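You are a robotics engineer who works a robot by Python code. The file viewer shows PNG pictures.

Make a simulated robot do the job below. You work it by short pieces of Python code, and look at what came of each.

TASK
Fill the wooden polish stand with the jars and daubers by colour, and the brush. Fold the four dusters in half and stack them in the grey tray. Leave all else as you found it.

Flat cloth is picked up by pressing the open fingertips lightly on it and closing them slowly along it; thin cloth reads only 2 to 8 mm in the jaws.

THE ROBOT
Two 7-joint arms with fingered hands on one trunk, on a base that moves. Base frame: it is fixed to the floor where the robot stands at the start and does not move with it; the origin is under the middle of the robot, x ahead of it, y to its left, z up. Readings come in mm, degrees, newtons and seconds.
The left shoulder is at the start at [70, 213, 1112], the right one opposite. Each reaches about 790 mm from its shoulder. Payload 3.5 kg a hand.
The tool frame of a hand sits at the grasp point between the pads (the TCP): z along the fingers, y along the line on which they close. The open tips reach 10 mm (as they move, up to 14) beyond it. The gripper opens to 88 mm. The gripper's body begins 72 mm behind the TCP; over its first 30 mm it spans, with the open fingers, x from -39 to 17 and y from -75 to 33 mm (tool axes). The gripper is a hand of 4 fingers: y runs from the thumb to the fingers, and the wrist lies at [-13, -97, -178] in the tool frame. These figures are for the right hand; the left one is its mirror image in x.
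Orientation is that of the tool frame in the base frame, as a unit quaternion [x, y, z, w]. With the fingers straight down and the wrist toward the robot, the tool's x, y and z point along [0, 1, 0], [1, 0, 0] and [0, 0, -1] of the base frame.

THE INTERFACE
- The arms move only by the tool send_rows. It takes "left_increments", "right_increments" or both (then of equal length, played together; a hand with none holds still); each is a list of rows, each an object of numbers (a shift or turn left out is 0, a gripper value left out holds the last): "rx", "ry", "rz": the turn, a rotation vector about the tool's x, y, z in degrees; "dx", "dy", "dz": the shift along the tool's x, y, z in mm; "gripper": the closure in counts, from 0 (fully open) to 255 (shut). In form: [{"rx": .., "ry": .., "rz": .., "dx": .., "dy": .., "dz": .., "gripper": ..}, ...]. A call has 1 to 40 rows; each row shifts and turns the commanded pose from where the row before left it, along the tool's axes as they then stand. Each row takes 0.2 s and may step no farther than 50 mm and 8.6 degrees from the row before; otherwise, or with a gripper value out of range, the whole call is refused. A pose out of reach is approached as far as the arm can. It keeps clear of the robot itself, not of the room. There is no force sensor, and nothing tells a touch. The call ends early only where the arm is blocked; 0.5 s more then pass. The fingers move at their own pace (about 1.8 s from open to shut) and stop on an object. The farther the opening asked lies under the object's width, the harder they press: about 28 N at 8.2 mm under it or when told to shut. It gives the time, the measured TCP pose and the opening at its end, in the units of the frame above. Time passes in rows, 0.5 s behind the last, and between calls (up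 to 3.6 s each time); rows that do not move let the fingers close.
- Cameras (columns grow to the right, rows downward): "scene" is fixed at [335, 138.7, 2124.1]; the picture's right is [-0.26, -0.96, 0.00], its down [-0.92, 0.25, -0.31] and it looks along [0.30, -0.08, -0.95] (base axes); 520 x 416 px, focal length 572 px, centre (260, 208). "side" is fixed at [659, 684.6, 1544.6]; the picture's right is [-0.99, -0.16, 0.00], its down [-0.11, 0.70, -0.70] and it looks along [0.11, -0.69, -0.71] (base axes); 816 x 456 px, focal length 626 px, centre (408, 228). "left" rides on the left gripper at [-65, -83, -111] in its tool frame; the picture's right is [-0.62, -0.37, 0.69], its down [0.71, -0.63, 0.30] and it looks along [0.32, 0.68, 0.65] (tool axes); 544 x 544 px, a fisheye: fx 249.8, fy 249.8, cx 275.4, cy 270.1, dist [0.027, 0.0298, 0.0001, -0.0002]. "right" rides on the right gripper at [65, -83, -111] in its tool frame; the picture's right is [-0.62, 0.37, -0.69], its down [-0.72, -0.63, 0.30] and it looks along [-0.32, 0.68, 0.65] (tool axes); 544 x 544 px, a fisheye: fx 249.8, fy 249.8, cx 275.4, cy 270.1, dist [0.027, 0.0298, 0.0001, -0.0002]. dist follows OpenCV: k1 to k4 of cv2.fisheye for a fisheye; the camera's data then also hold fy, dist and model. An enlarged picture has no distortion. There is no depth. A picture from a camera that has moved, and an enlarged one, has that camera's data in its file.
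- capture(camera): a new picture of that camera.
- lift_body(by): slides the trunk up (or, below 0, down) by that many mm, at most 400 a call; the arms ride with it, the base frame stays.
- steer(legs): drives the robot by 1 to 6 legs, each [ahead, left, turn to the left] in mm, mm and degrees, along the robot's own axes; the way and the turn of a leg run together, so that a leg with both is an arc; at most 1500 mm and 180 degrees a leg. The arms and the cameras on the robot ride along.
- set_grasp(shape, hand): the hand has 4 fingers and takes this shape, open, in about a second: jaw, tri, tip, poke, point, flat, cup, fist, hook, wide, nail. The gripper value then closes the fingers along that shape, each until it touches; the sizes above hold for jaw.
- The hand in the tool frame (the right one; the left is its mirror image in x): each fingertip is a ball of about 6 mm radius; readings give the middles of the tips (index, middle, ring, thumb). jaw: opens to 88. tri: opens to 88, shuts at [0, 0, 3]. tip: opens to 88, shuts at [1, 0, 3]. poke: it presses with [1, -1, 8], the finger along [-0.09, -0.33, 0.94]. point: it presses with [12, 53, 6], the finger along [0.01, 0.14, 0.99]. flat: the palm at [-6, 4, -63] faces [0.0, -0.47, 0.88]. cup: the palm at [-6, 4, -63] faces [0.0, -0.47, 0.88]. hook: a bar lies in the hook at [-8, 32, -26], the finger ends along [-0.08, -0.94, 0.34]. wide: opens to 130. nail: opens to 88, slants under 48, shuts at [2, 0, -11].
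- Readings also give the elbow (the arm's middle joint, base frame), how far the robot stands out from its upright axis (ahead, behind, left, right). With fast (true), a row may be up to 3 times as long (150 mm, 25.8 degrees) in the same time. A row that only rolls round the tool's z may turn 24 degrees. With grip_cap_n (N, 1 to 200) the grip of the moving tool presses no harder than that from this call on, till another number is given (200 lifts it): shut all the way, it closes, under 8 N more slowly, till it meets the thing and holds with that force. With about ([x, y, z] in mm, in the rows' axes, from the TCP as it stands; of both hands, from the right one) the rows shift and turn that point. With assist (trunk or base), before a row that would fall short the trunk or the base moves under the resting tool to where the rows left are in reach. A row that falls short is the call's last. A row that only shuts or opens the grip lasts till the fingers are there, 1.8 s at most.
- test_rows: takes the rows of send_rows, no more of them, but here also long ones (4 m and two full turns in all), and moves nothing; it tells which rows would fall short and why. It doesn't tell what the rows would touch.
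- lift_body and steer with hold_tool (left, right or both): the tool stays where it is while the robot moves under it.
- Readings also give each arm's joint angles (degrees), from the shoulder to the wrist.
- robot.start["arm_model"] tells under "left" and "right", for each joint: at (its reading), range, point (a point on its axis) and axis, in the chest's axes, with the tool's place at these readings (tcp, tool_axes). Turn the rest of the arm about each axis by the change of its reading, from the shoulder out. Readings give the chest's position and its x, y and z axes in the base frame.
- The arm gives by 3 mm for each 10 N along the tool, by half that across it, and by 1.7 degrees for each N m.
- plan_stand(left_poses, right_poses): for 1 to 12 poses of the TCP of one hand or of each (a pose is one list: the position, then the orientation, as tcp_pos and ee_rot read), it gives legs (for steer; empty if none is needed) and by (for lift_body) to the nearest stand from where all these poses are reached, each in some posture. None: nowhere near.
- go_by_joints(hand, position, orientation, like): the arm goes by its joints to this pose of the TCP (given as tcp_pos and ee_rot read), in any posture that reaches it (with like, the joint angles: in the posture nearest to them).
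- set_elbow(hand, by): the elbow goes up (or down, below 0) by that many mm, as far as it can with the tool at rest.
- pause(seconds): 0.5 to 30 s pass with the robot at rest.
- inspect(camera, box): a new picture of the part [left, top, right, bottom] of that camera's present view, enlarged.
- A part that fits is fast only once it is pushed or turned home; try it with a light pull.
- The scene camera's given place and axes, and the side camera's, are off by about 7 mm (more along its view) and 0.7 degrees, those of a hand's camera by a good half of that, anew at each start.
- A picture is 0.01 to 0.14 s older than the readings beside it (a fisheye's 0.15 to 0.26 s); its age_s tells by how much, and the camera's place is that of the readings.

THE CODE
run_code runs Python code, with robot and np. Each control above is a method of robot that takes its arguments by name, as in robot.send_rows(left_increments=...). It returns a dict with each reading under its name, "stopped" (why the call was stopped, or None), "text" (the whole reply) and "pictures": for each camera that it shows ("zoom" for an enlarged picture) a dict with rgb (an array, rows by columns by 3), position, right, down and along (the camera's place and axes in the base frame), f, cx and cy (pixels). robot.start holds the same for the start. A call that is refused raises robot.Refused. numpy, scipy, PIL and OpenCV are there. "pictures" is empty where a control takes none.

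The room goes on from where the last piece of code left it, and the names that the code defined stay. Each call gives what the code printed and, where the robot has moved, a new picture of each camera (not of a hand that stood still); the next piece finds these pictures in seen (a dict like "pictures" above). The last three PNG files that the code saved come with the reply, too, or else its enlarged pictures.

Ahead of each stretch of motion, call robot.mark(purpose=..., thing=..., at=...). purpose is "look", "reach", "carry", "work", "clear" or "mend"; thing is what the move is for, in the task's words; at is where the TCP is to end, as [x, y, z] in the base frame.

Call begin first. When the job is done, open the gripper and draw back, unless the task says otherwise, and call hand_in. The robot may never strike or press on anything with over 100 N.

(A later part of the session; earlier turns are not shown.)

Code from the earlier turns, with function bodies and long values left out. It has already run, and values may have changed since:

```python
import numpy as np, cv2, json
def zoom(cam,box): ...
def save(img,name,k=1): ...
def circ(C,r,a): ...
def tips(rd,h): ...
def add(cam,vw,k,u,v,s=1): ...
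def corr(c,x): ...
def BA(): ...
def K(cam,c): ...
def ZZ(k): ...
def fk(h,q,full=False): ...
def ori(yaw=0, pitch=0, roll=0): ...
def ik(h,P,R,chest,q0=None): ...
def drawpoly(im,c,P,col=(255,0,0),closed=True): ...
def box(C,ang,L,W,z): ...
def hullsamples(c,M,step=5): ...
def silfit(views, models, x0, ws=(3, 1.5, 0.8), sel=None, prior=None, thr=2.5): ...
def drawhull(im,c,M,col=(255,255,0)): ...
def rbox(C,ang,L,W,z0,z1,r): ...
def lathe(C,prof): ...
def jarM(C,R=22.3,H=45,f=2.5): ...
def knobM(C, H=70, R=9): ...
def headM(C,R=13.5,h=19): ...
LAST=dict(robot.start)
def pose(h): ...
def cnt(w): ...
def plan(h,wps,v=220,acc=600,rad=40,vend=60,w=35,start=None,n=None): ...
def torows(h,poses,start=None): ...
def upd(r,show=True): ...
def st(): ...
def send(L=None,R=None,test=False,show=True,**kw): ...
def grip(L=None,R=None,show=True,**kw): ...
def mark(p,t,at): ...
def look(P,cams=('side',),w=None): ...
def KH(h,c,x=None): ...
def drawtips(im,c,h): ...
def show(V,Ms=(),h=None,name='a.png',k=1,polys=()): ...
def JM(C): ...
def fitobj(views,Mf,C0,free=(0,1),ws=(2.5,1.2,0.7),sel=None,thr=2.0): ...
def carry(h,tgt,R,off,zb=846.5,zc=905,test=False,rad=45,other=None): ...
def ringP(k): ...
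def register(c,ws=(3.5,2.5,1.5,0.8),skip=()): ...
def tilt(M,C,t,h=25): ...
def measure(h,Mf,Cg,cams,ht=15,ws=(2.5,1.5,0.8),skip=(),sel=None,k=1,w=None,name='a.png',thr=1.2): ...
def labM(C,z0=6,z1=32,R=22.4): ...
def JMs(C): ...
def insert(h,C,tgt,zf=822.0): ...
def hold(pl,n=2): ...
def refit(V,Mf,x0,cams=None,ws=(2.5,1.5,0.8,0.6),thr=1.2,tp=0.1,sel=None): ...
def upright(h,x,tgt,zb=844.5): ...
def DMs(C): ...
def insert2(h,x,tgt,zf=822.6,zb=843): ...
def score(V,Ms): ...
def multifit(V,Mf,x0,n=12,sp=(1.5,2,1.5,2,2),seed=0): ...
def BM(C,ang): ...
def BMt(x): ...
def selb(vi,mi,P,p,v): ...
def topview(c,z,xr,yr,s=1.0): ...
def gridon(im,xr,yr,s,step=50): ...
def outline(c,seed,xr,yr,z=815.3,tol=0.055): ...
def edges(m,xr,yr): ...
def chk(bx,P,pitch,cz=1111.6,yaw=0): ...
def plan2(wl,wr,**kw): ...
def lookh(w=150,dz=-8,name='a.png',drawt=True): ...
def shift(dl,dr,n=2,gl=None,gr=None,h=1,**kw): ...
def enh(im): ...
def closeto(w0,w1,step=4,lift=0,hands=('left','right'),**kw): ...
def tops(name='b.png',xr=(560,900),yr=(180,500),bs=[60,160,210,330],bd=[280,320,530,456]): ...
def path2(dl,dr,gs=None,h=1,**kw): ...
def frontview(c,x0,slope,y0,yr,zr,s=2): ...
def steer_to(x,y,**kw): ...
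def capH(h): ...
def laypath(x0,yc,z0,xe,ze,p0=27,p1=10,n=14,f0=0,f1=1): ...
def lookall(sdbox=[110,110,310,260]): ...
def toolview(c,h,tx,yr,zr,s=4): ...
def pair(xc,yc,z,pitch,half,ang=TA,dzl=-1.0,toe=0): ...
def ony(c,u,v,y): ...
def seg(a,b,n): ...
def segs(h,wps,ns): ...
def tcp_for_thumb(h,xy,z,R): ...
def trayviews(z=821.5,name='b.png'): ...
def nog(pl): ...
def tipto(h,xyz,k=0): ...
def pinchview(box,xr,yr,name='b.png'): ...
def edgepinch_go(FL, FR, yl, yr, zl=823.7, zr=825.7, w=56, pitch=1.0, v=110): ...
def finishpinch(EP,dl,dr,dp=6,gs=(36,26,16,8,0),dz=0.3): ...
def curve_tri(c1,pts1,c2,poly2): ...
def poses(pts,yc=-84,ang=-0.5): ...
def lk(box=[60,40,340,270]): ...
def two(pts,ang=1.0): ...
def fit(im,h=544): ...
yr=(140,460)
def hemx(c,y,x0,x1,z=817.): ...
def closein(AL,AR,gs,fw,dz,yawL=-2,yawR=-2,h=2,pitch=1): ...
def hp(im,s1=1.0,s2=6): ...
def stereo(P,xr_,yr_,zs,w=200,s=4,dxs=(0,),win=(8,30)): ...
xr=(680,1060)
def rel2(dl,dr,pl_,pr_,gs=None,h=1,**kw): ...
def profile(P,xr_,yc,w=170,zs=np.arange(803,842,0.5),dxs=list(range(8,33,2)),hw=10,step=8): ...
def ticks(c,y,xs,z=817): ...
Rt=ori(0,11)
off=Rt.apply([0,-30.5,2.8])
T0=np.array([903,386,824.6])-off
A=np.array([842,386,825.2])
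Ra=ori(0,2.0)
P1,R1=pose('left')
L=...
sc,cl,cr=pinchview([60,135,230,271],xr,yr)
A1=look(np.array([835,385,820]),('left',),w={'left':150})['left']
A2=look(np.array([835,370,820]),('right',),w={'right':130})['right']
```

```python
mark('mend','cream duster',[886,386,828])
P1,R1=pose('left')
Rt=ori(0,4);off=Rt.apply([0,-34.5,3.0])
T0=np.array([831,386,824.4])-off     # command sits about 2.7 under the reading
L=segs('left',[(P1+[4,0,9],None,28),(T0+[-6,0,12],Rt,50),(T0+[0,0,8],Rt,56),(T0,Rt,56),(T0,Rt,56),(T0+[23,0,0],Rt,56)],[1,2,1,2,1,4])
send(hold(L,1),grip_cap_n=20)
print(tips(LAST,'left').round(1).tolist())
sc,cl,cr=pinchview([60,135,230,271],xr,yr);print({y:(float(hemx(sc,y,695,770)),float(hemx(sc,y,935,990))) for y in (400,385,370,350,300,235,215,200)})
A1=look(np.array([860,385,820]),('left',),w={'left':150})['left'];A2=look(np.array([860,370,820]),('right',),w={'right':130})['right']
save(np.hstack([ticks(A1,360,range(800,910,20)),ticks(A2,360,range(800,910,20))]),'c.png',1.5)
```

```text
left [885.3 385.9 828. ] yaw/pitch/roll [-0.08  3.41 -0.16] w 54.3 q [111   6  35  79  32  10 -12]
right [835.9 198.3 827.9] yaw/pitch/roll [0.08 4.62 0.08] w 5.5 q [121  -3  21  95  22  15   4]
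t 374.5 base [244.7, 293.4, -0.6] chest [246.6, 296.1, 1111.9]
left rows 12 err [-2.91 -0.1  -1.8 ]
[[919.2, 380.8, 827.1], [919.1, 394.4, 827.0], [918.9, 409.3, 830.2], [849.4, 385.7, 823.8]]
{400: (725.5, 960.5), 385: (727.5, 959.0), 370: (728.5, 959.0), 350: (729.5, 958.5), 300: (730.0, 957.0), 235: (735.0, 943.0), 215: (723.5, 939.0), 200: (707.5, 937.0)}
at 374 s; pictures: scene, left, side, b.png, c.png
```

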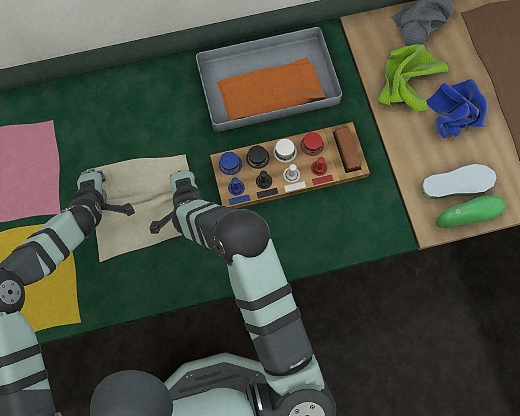

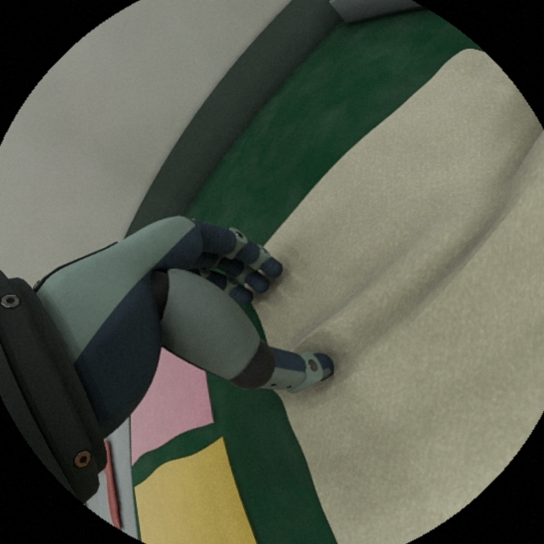

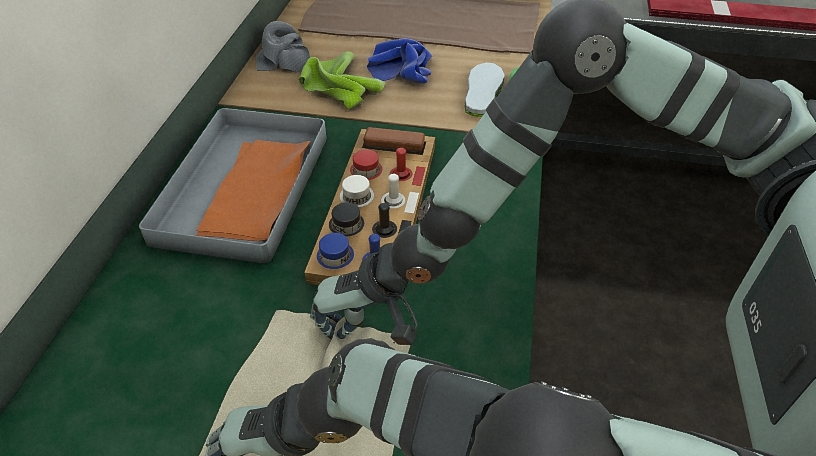

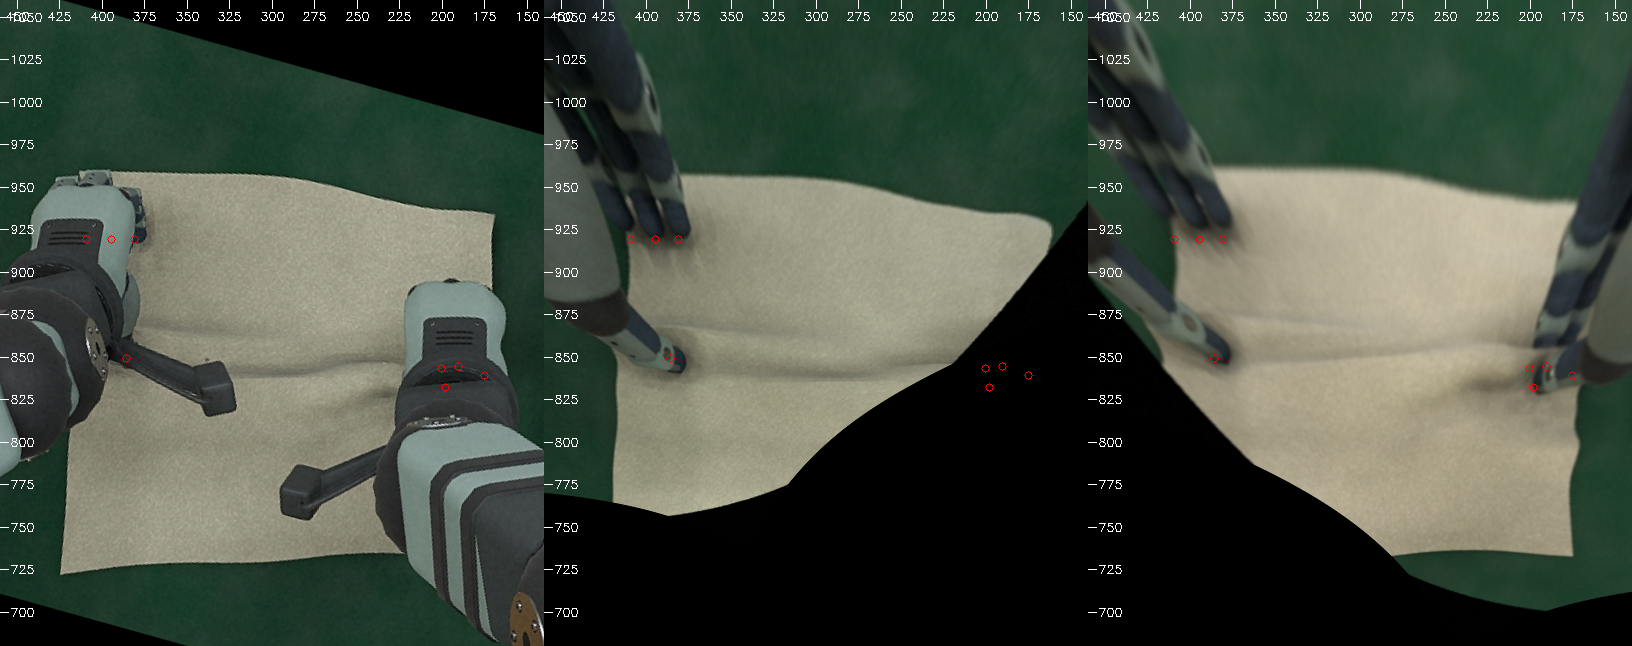

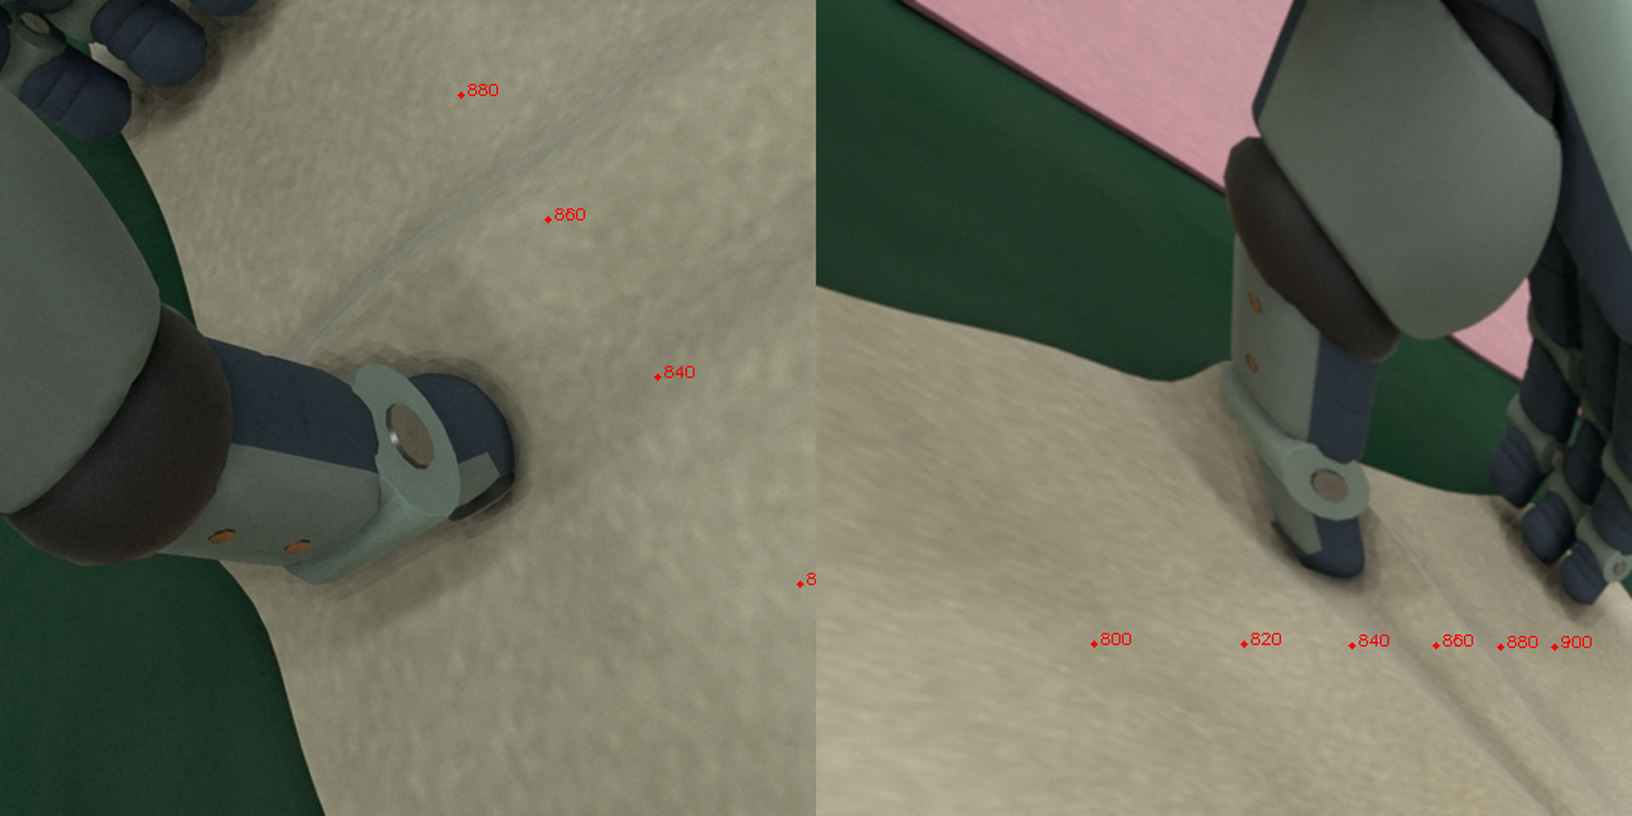

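```python
mark('mend','cream duster',[885,386,828])
P1,R1=pose('left')
# command is about 2.9 ahead of and 1.0 under the reading
Rt=ori(0,3);off=Rt.apply([0,-34.5,3.0])
T0=np.array([827-2.9,386,822.6])-off
L=segs('left',[(P1+[-4,0,9],None,56),(T0+[0,0,12],Rt,56),(T0,Rt,56),(T0,Rt,56)],[1,2,2,1])
send(hold(L,1),grip_cap_n=20)
print(tips(LAST,'left').round(1).tolist())
sc=K('scene',zoom('scene',[60,135,230,271]));print({y:(float(hemx(sc,y,695,760)),float(hemx(sc,y,935,990))) for y in (400,385,370,350)})
A1=look(np.array([850,385,820]),('left',),w={'left':150})['left'];A2=look(np.array([850,370,820]),('right',),w={'right':130})['right']
save(np.hstack([ticks(A1,360,range(800,910,20)),ticks(A2,360,range(800,910,20))]),'c.png',1.5)
```

```text
left [859.6 386.4 828.7] yaw/pitch/roll [-0.09  3.32  0.41] w 56.7 q [113   8  37  87  35  15  -9]
right [835.9 198.3 827.8] yaw/pitch/roll [0.08 4.62 0.08] w 5.5 q [121  -3  21  95  22  15   4]
t 376.2 base [244.7, 293.4, -0.6] chest [247.0, 295.9, 1111.1]
left rows 7 err [1.2 0.4 1.3]
[[893.5, 381.4, 827.7], [893.4, 395.0, 827.7], [893.2, 409.7, 831.1], [823.6, 386.2, 823.1]]
{400: (731.0, 959.5), 385: (732.0, 959.5), 370: (732.5, 959.0), 350: (732.5, 958.5)}
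at 376 s; pictures: scene, left, side, c.png
```

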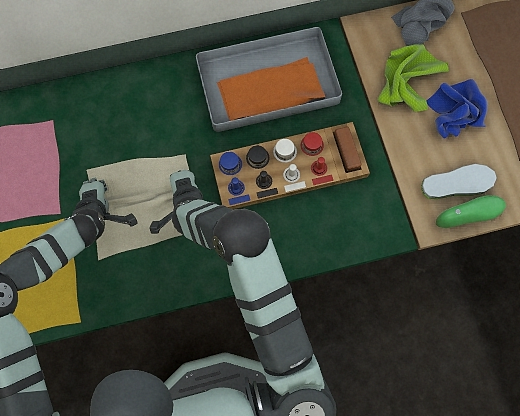

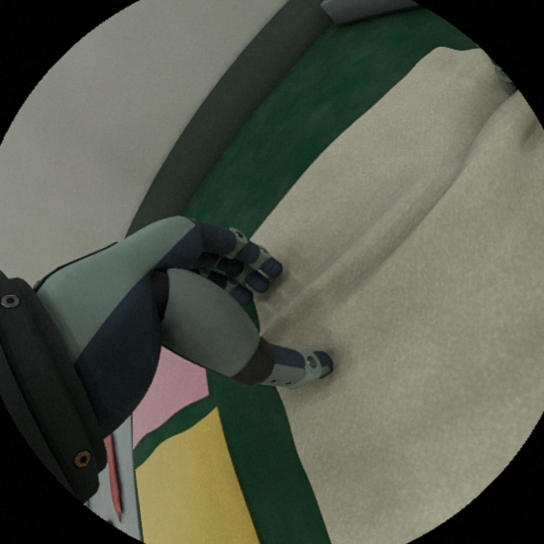

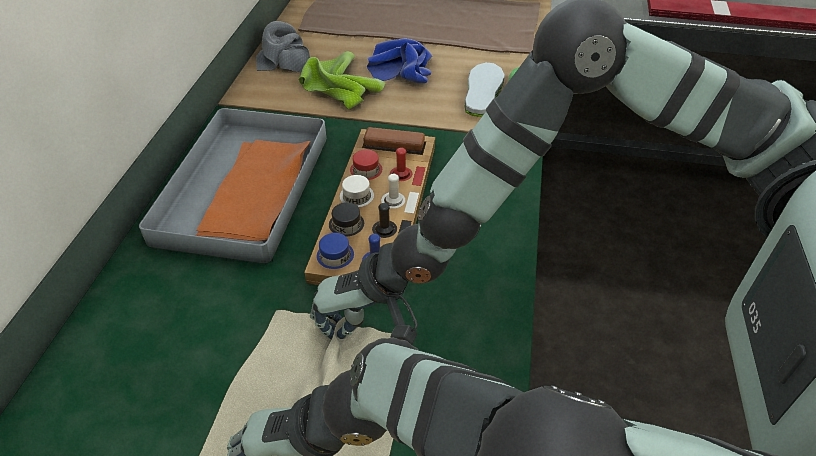

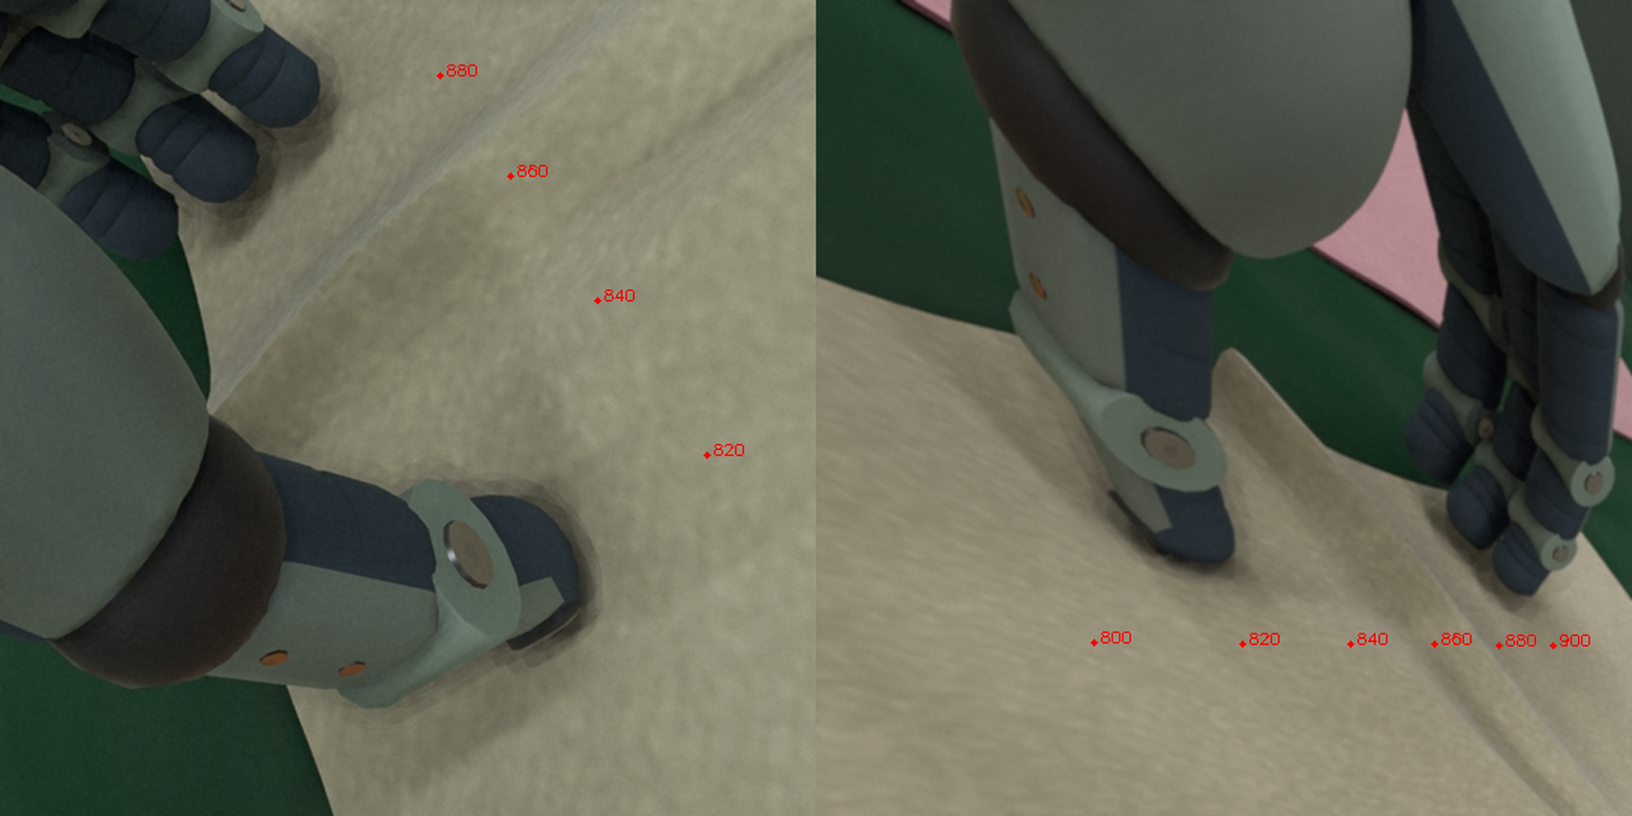

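```python
path2([[0,0,8],[10,0,8],[10,0,0],[10,0,0],[15,0,0],[22,0,0],[29,0,0],[36,0,0]],[[0,0,0]]*8,h=1,grip_cap_n=20)
print(tips(LAST,'left').round(1).tolist())
sc,cl,cr=pinchview([60,135,230,271],xr,yr);print({y:(float(hemx(sc,y,695,770)),float(hemx(sc,y,935,990))) for y in (400,385,370,350,300,235,215,200)})
A1=look(np.array([860,385,820]),('left',),w={'left':150})['left'];A2=look(np.array([860,370,820]),('right',),w={'right':130})['right']
save(np.hstack([ticks(A1,360,range(800,910,20)),ticks(A2,360,range(800,910,20))]),'c.png',1.5)
```

```text
left [894.  385.4 828. ] yaw/pitch/roll [-0.18  3.08  0.49] w 55.9 q [110   5  36  76  32   8 -13]
right [835.9 198.3 827.8] yaw/pitch/roll [0.08 4.62 0.08] w 5.5 q [121  -3  21  95  22  15   4]
t 378.5 base [244.7, 293.4, -0.6] chest [246.7, 296.0, 1111.0]
left rows 9 err [-1.6 -1.  -0.7]
right rows 9 err [0. 0. 0.]
[[927.9, 380.3, 826.9], [927.8, 393.9, 826.9], [927.6, 408.7, 830.3], [860.2, 385.5, 822.5]]
{400: (748.5, 941.5), 385: (748.0, 954.5), 370: (746.5, 959.0), 350: (744.0, 958.5), 300: (738.5, 957.0), 235: (735.0, 943.5), 215: (723.5, 939.0), 200: (707.5, 937.0)}
at 379 s; pictures: scene, left, side, b.png, c.png
```

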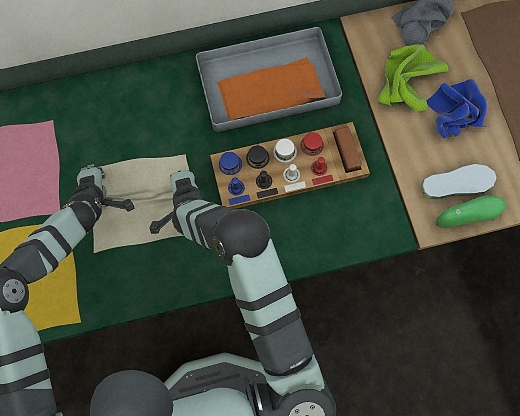

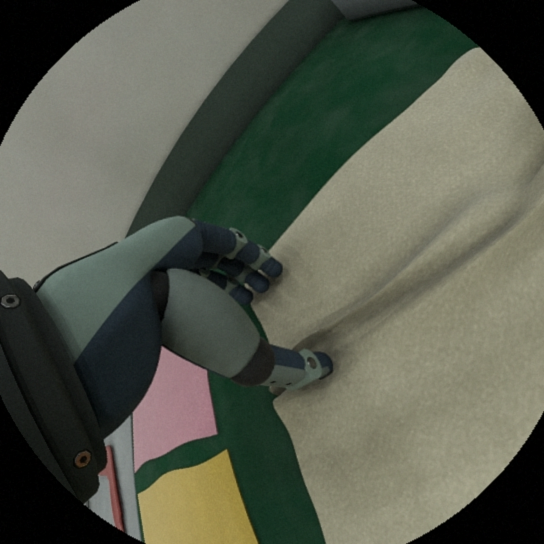

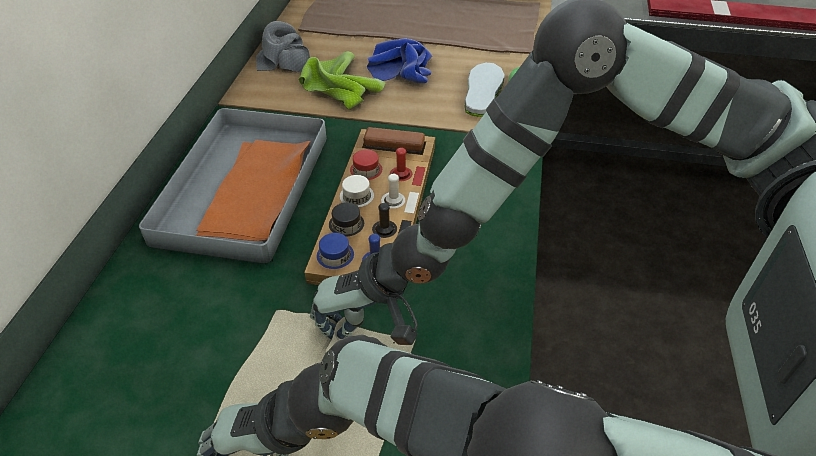

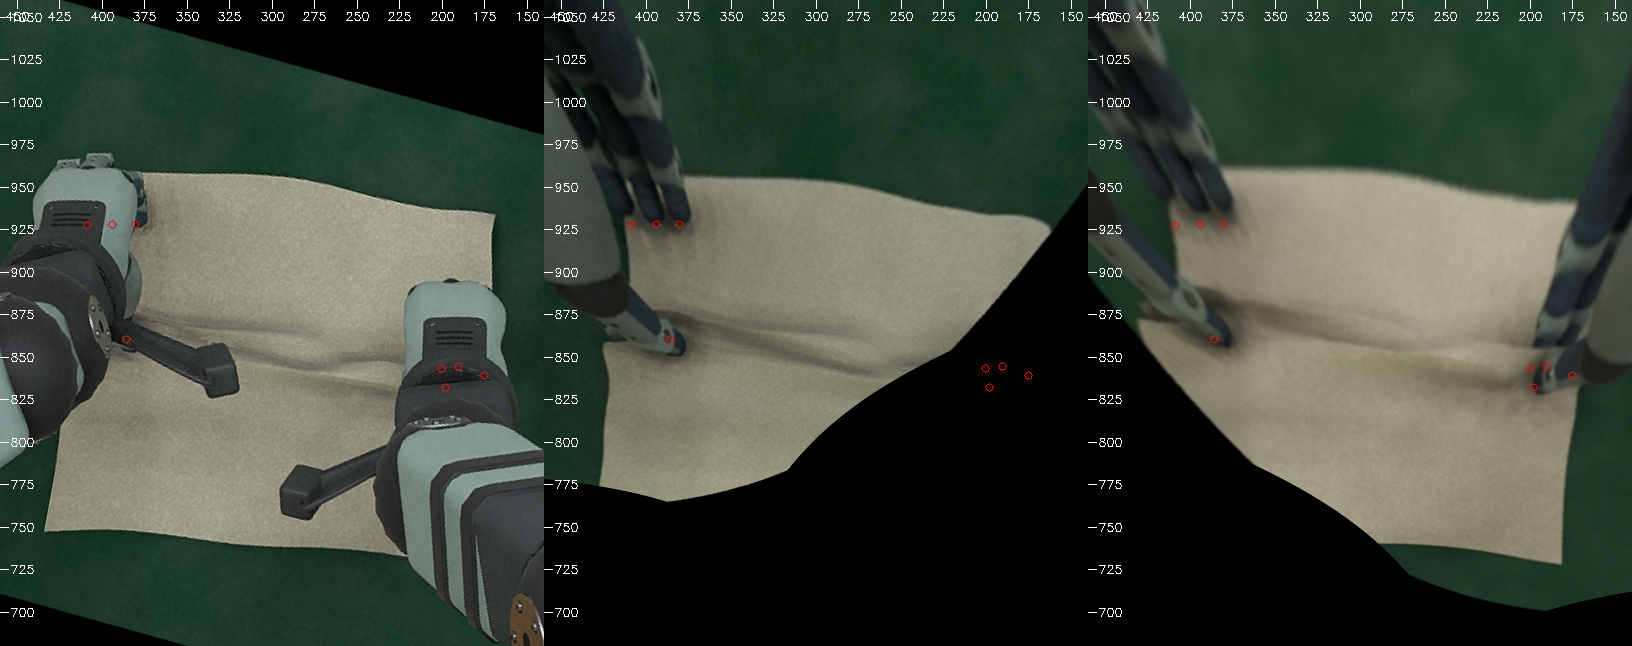

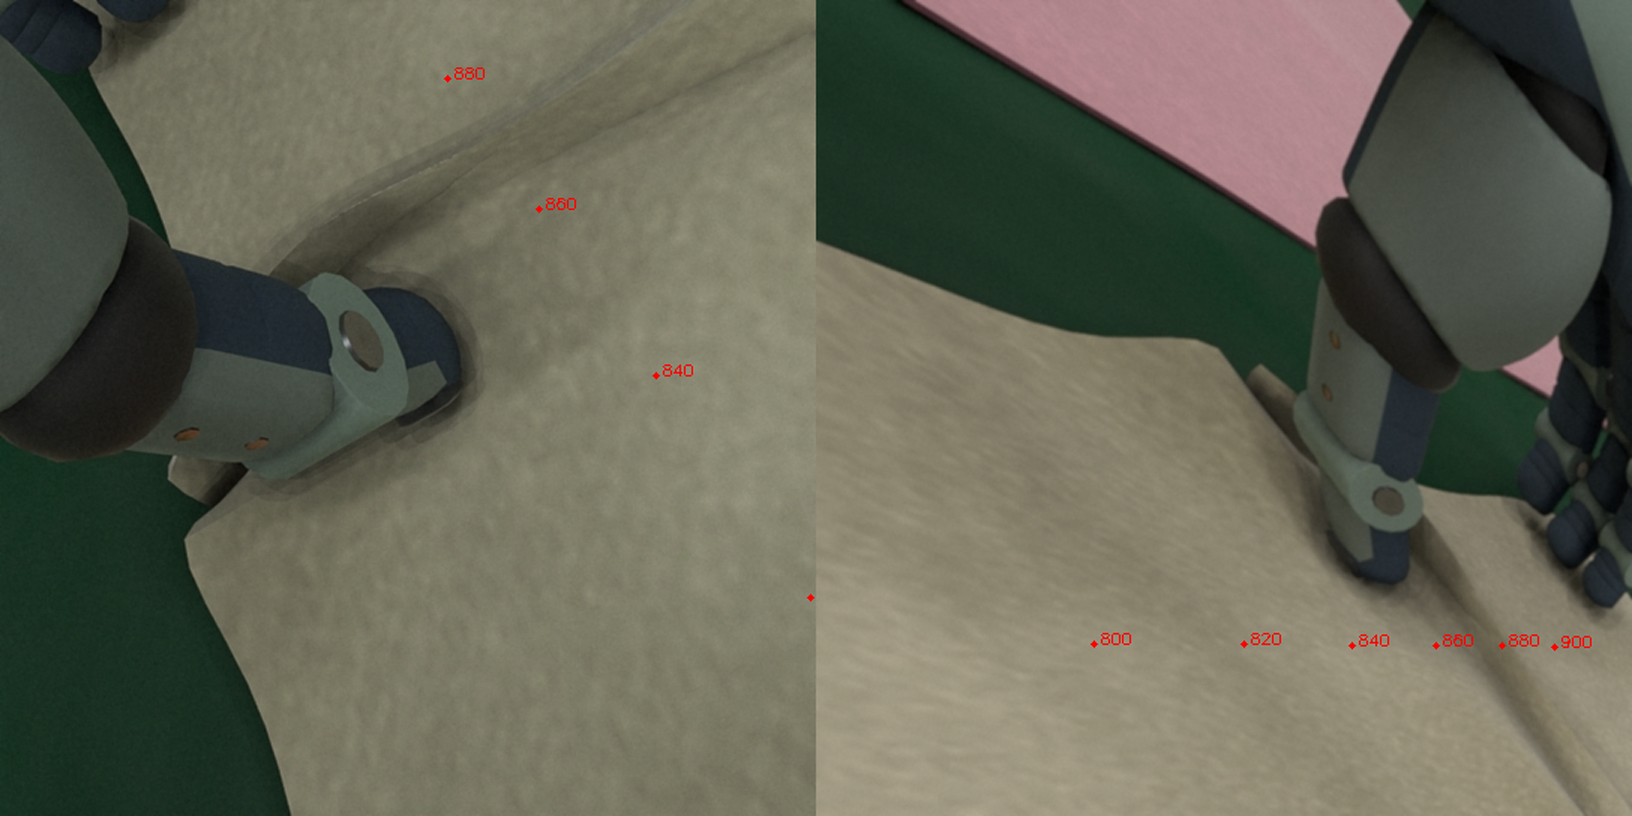

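```python
so=K('scene',zoom('scene',[210,40,335,140]));sdo=K('side',zoom('side',[185,130,320,255]))
xo=(960,1140);yo=(-240,70)
T=[gridon(topview(c,823,xo,yo,2.6),xo,yo,2.6,20) for c in (so,sdo)]
save(np.hstack(T),'b.png',1)
s3=K('side',zoom('side',[190,215,280,255]));save(s3,'a.png',1.5)
```

```text
at 379 s; pictures: b.png, a.png
```

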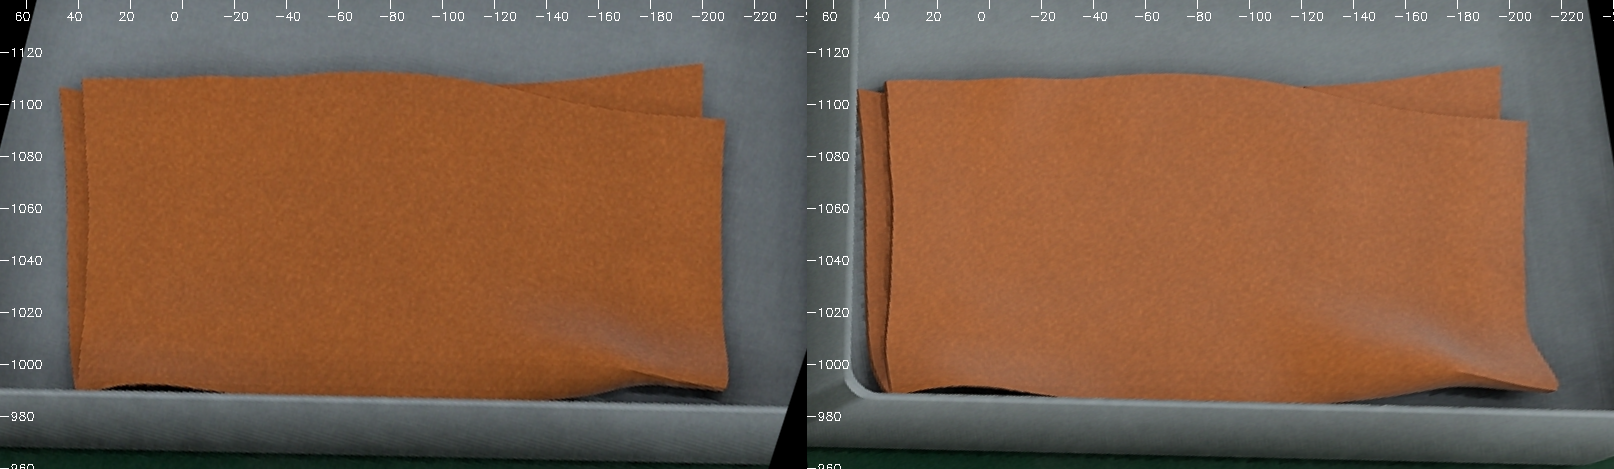

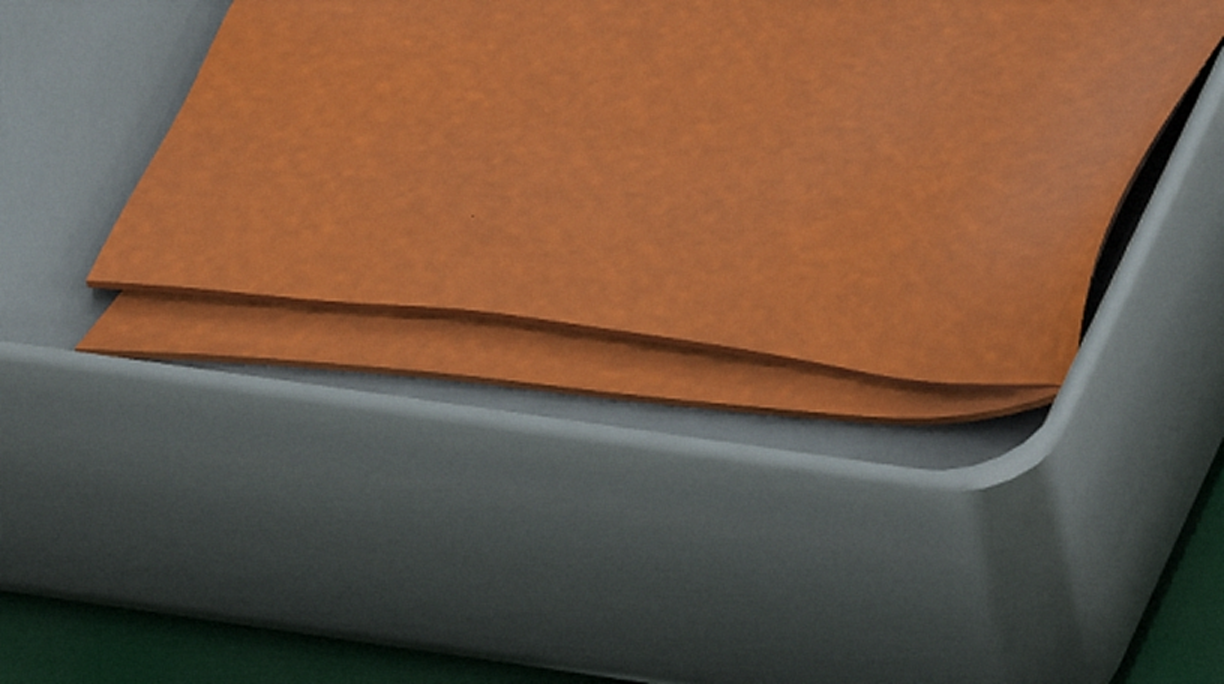

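```python
mark('reach','cream duster',[861,388,826])
P1,R1=pose('left')
# command is about 1.6 ahead of and 1.9 under the reading
A=np.array([861-1.6,388,827.2]);Ra=ori(0,2)
L=segs('left',[(P1+[-3,0,10],None,56),(P1+[-16,0,22],ori(0,2.5),46),(A+[0,0,20],Ra,35),(A,Ra,35)],[1,1,2,2])
send(hold(L,1),grip_cap_n=20)
print(tips(LAST,'left').round(1).tolist())
sc=K('scene',zoom('scene',[60,135,230,271]));print({y:(float(hemx(sc,y,695,770)),float(hemx(sc,y,935,990))) for y in (400,385,370,350)})
A1=look(np.array([860,385,820]),('left',),w={'left':150})['left'];A2=look(np.array([860,370,820]),('right',),w={'right':130})['right']
save(np.hstack([ticks(A1,360,range(800,910,20)),ticks(A2,360,range(800,910,20))]),'c.png',1.5)
```

```text
left [862.  388.8 827.3] yaw/pitch/roll [ 0.33  2.59 -0.17] w 35.1 q [113   8  36  86  34  13  -9]
right [836.  198.3 827.8] yaw/pitch/roll [-0.    4.45  0.08] w 5.5 q [121  -3  21  95  22  15   5]
t 380.4 base [244.7, 293.4, -0.6] chest [247.3, 296.1, 1111.1]
left rows 7 err [2.6 0.8 0.1]
[[884.9, 384.6, 825.6], [885.6, 398.4, 825.6], [886.9, 411.7, 828.0], [840.5, 389.1, 824.5]]
{400: (750.5, 959.5), 385: (749.5, 959.0), 370: (748.0, 959.0), 350: (745.5, 958.5)}
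at 380 s; pictures: scene, left, side, c.png
```

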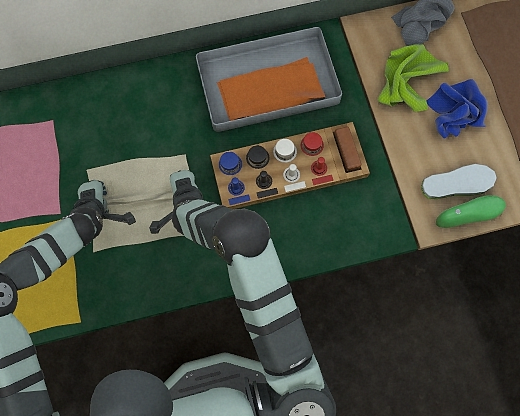

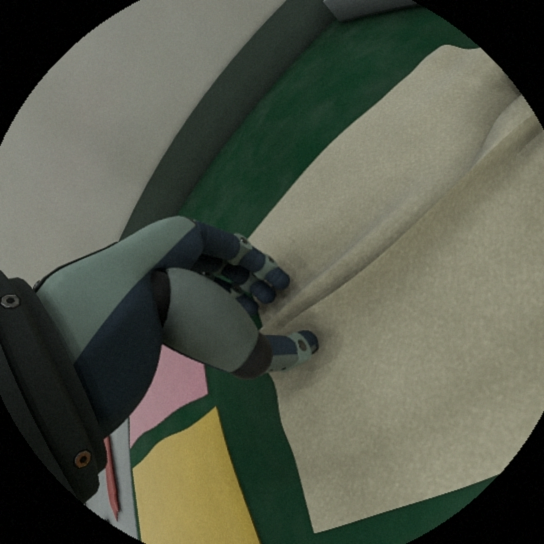

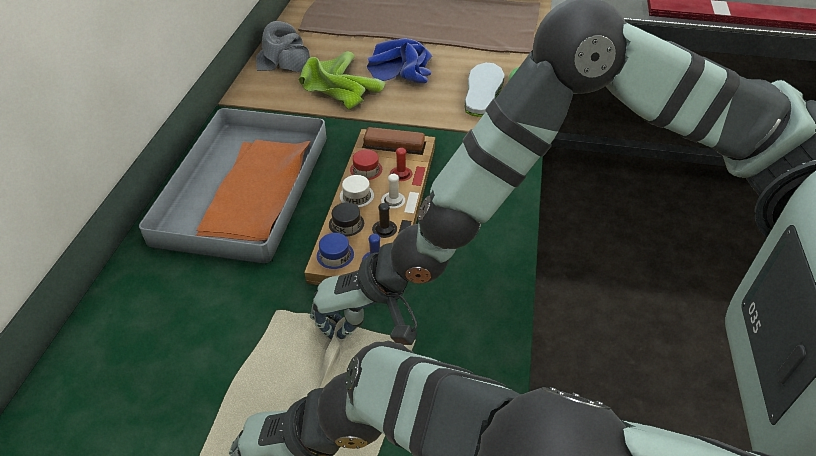

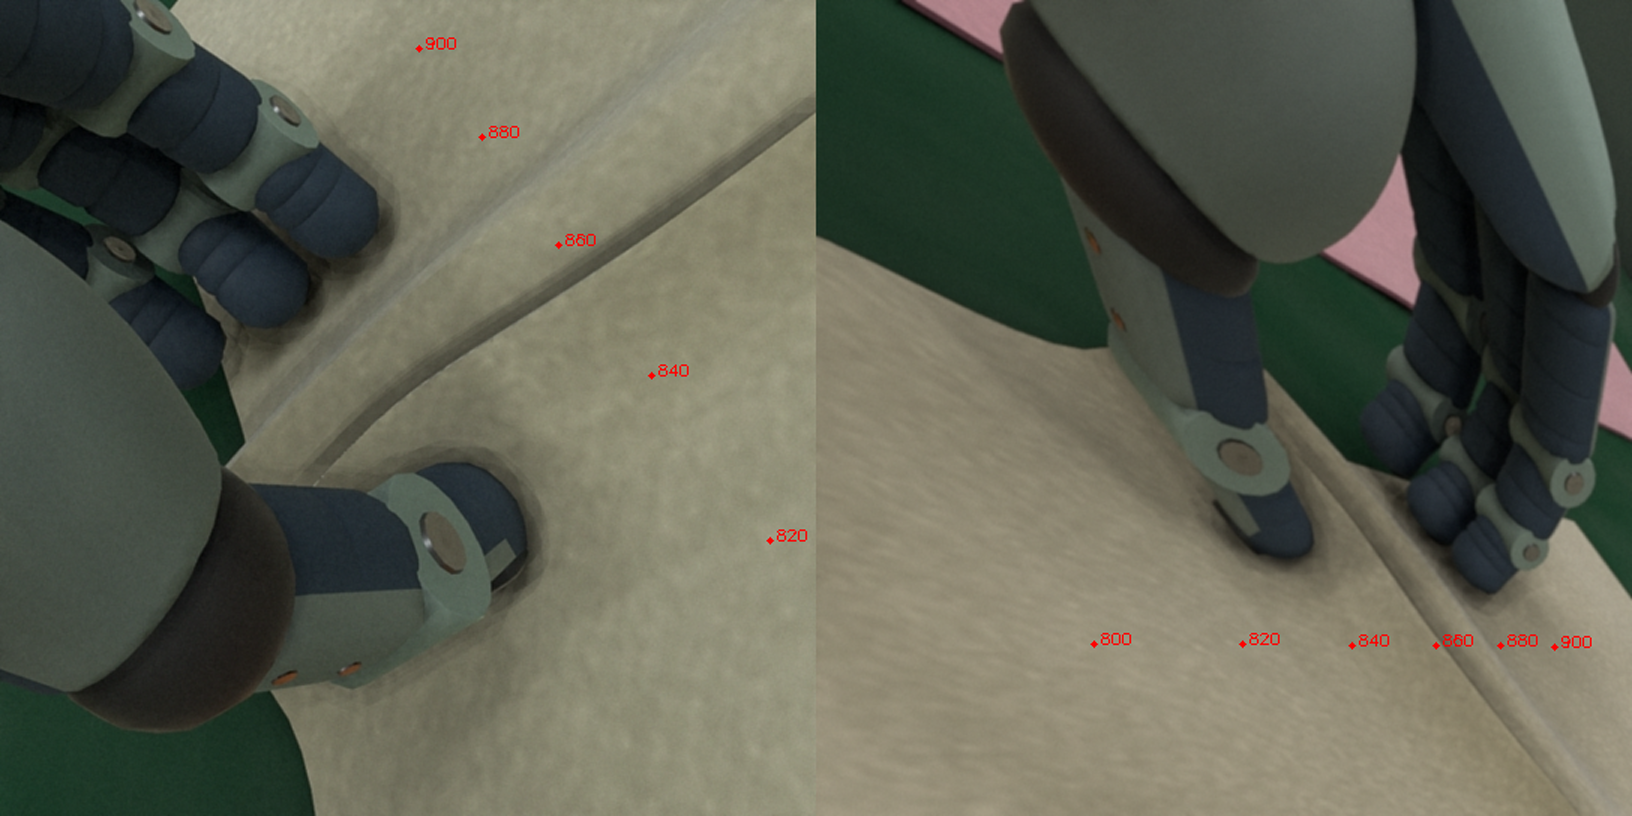

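```python
P1,R1=pose('left')
st_=[(-3,31,2.6,0),(-6,27,2.8,-.1),(-9,23,3,-.2),(-12,19,3.5,-.3),(-14,14,4,-.3),(-15,8,4.5,-.2),(-15,0,5,0)]
L=segs('left',[(P1+[dx,0,dz],ori(0,p),g) for dx,g,p,dz in st_],[1]*7)
send(hold(L,2),grip_cap_n=20)
print(tips(LAST,'left').round(1).tolist())
sc,cl,cr=pinchview([60,135,230,271],xr,yr);print({y:(float(hemx(sc,y,695,770)),float(hemx(sc,y,905,990))) for y in (400,385,370,300,235,215,200)})
A1=look(np.array([850,385,820]),('left',),w={'left':150})['left'];A2=look(np.array([850,370,820]),('right',),w={'right':130})['right']
save(np.hstack([ticks(A1,360,range(800,910,20)),ticks(A2,360,range(800,910,20))]),'c.png',1.5)
```

```text
left [847.  388.2 828.8] yaw/pitch/roll [-0.08  4.94 -0.08] w 0.0 q [115   9  36  92  34  19  -7]
right [835.9 198.3 827.8] yaw/pitch/roll [0.08 4.62 0.08] w 5.5 q [121  -3  21  95  22  15   4]
t 382.7 base [244.7, 293.4, -0.6] chest [246.8, 295.8, 1111.1]
left rows 9 err [ 0.  -0.6  1.5]
[[854.8, 382.2, 824.8], [853.1, 397.7, 824.3], [846.8, 412.7, 826.9], [839.3, 388.2, 824.1]]
{400: (752.0, 939.5), 385: (751.0, 941.0), 370: (749.5, 942.5), 300: (740.0, 949.0), 235: (735.0, 941.0), 215: (724.0, 938.0), 200: (708.0, 937.5)}
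at 383 s; pictures: scene, left, side, b.png, c.png
```

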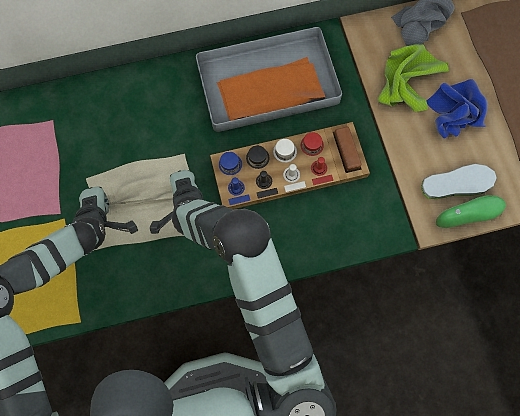

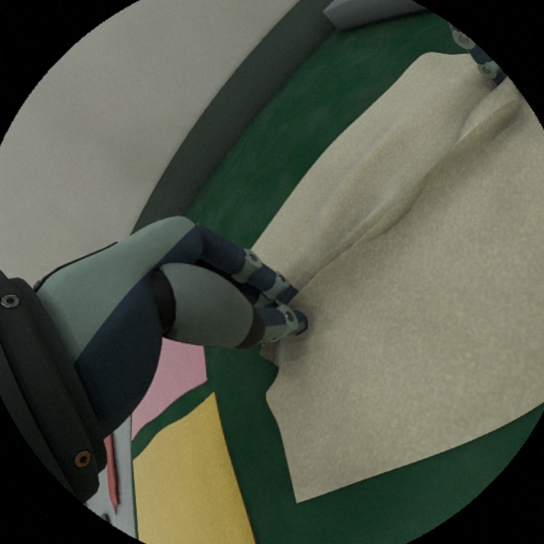

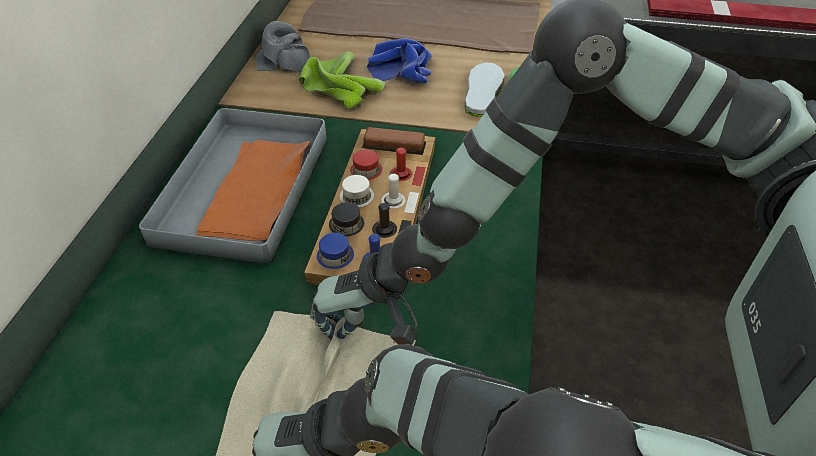

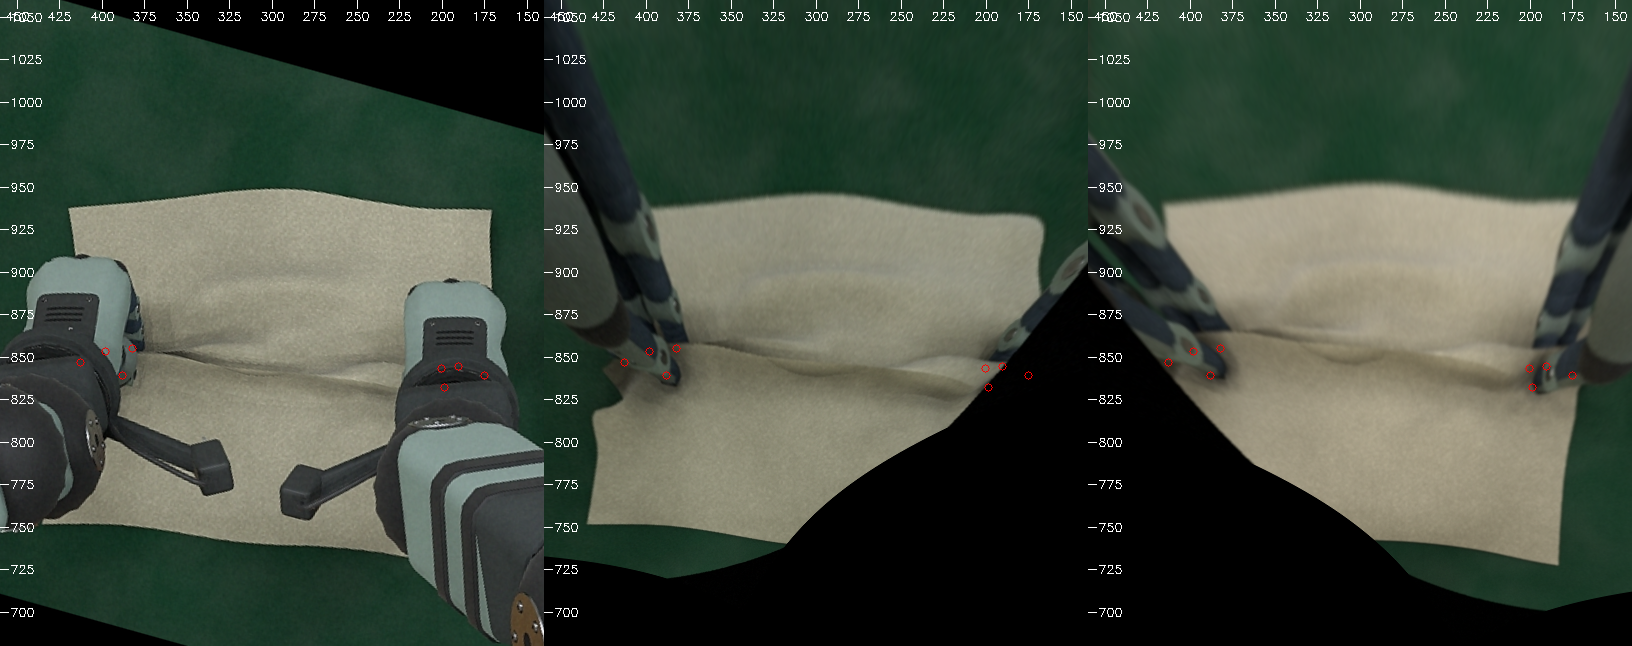

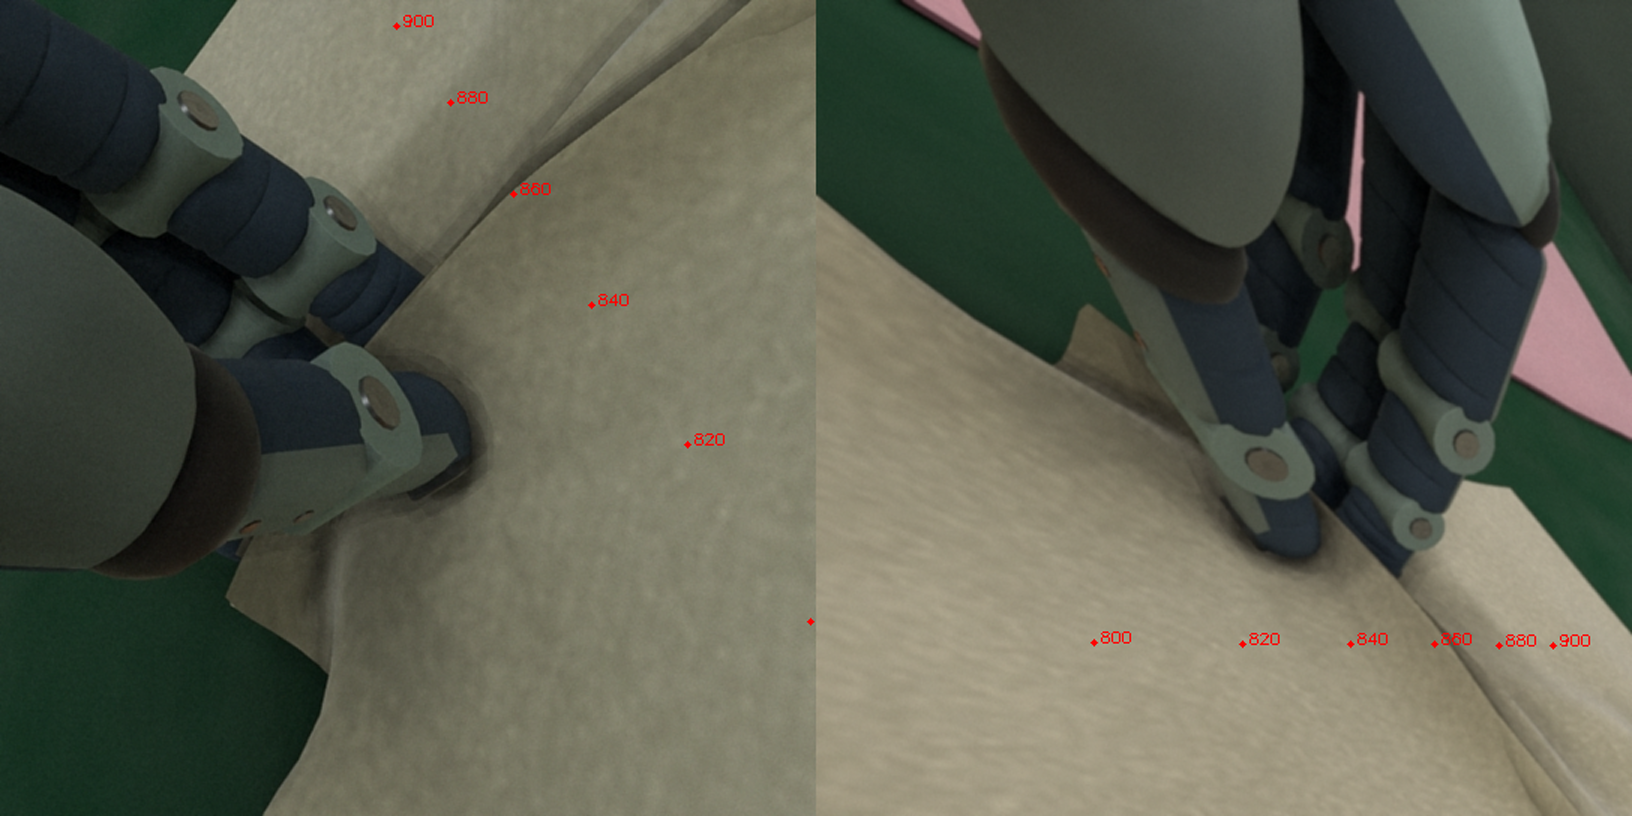

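```python
HALF=93.5
L,R=two([(846,838,293,850,851,5),(860,858,293,905,909,8),(900,900,293,985,990,14)],ang=0)
pl,pr=plan2(L,R,v=110,acc=250,rad=25)
mark('work','cream duster',L[-1][0])
send(hold(pl,2),hold(pr,2),grip_cap_n=20)
a=K('side',zoom('side',[120,220,420,456]));save(a,'a.png',1.5)
cl,cr=capH('left'),capH('right');save(np.hstack([cl['rgb'],cr['rgb']]),'c.png',1.5)
sc=K('scene',zoom('scene',[40,90,220,234]));save(sc,'b.png',2)
```

```text
left [900.  386.3 980.9] yaw/pitch/roll [-0.16 13.89 -0.06] w 0.0 q [129  10  40  88  38  10 -11]
right [900.3 199.  987.8] yaw/pitch/roll [-0.03 13.73  0.25] w 4.9 q [136  -2  23  88  22   3   1]
t 385.8 base [244.7, 293.4, -0.6] chest [248.7, 295.9, 1111.9]
left rows 13 err [ 0.  -0.2 -4.1]
right rows 13 err [ 0.3 -0.5 -2.2]
at 387 s; pictures: scene, right, left, side, a.png, c.png, b.png
```

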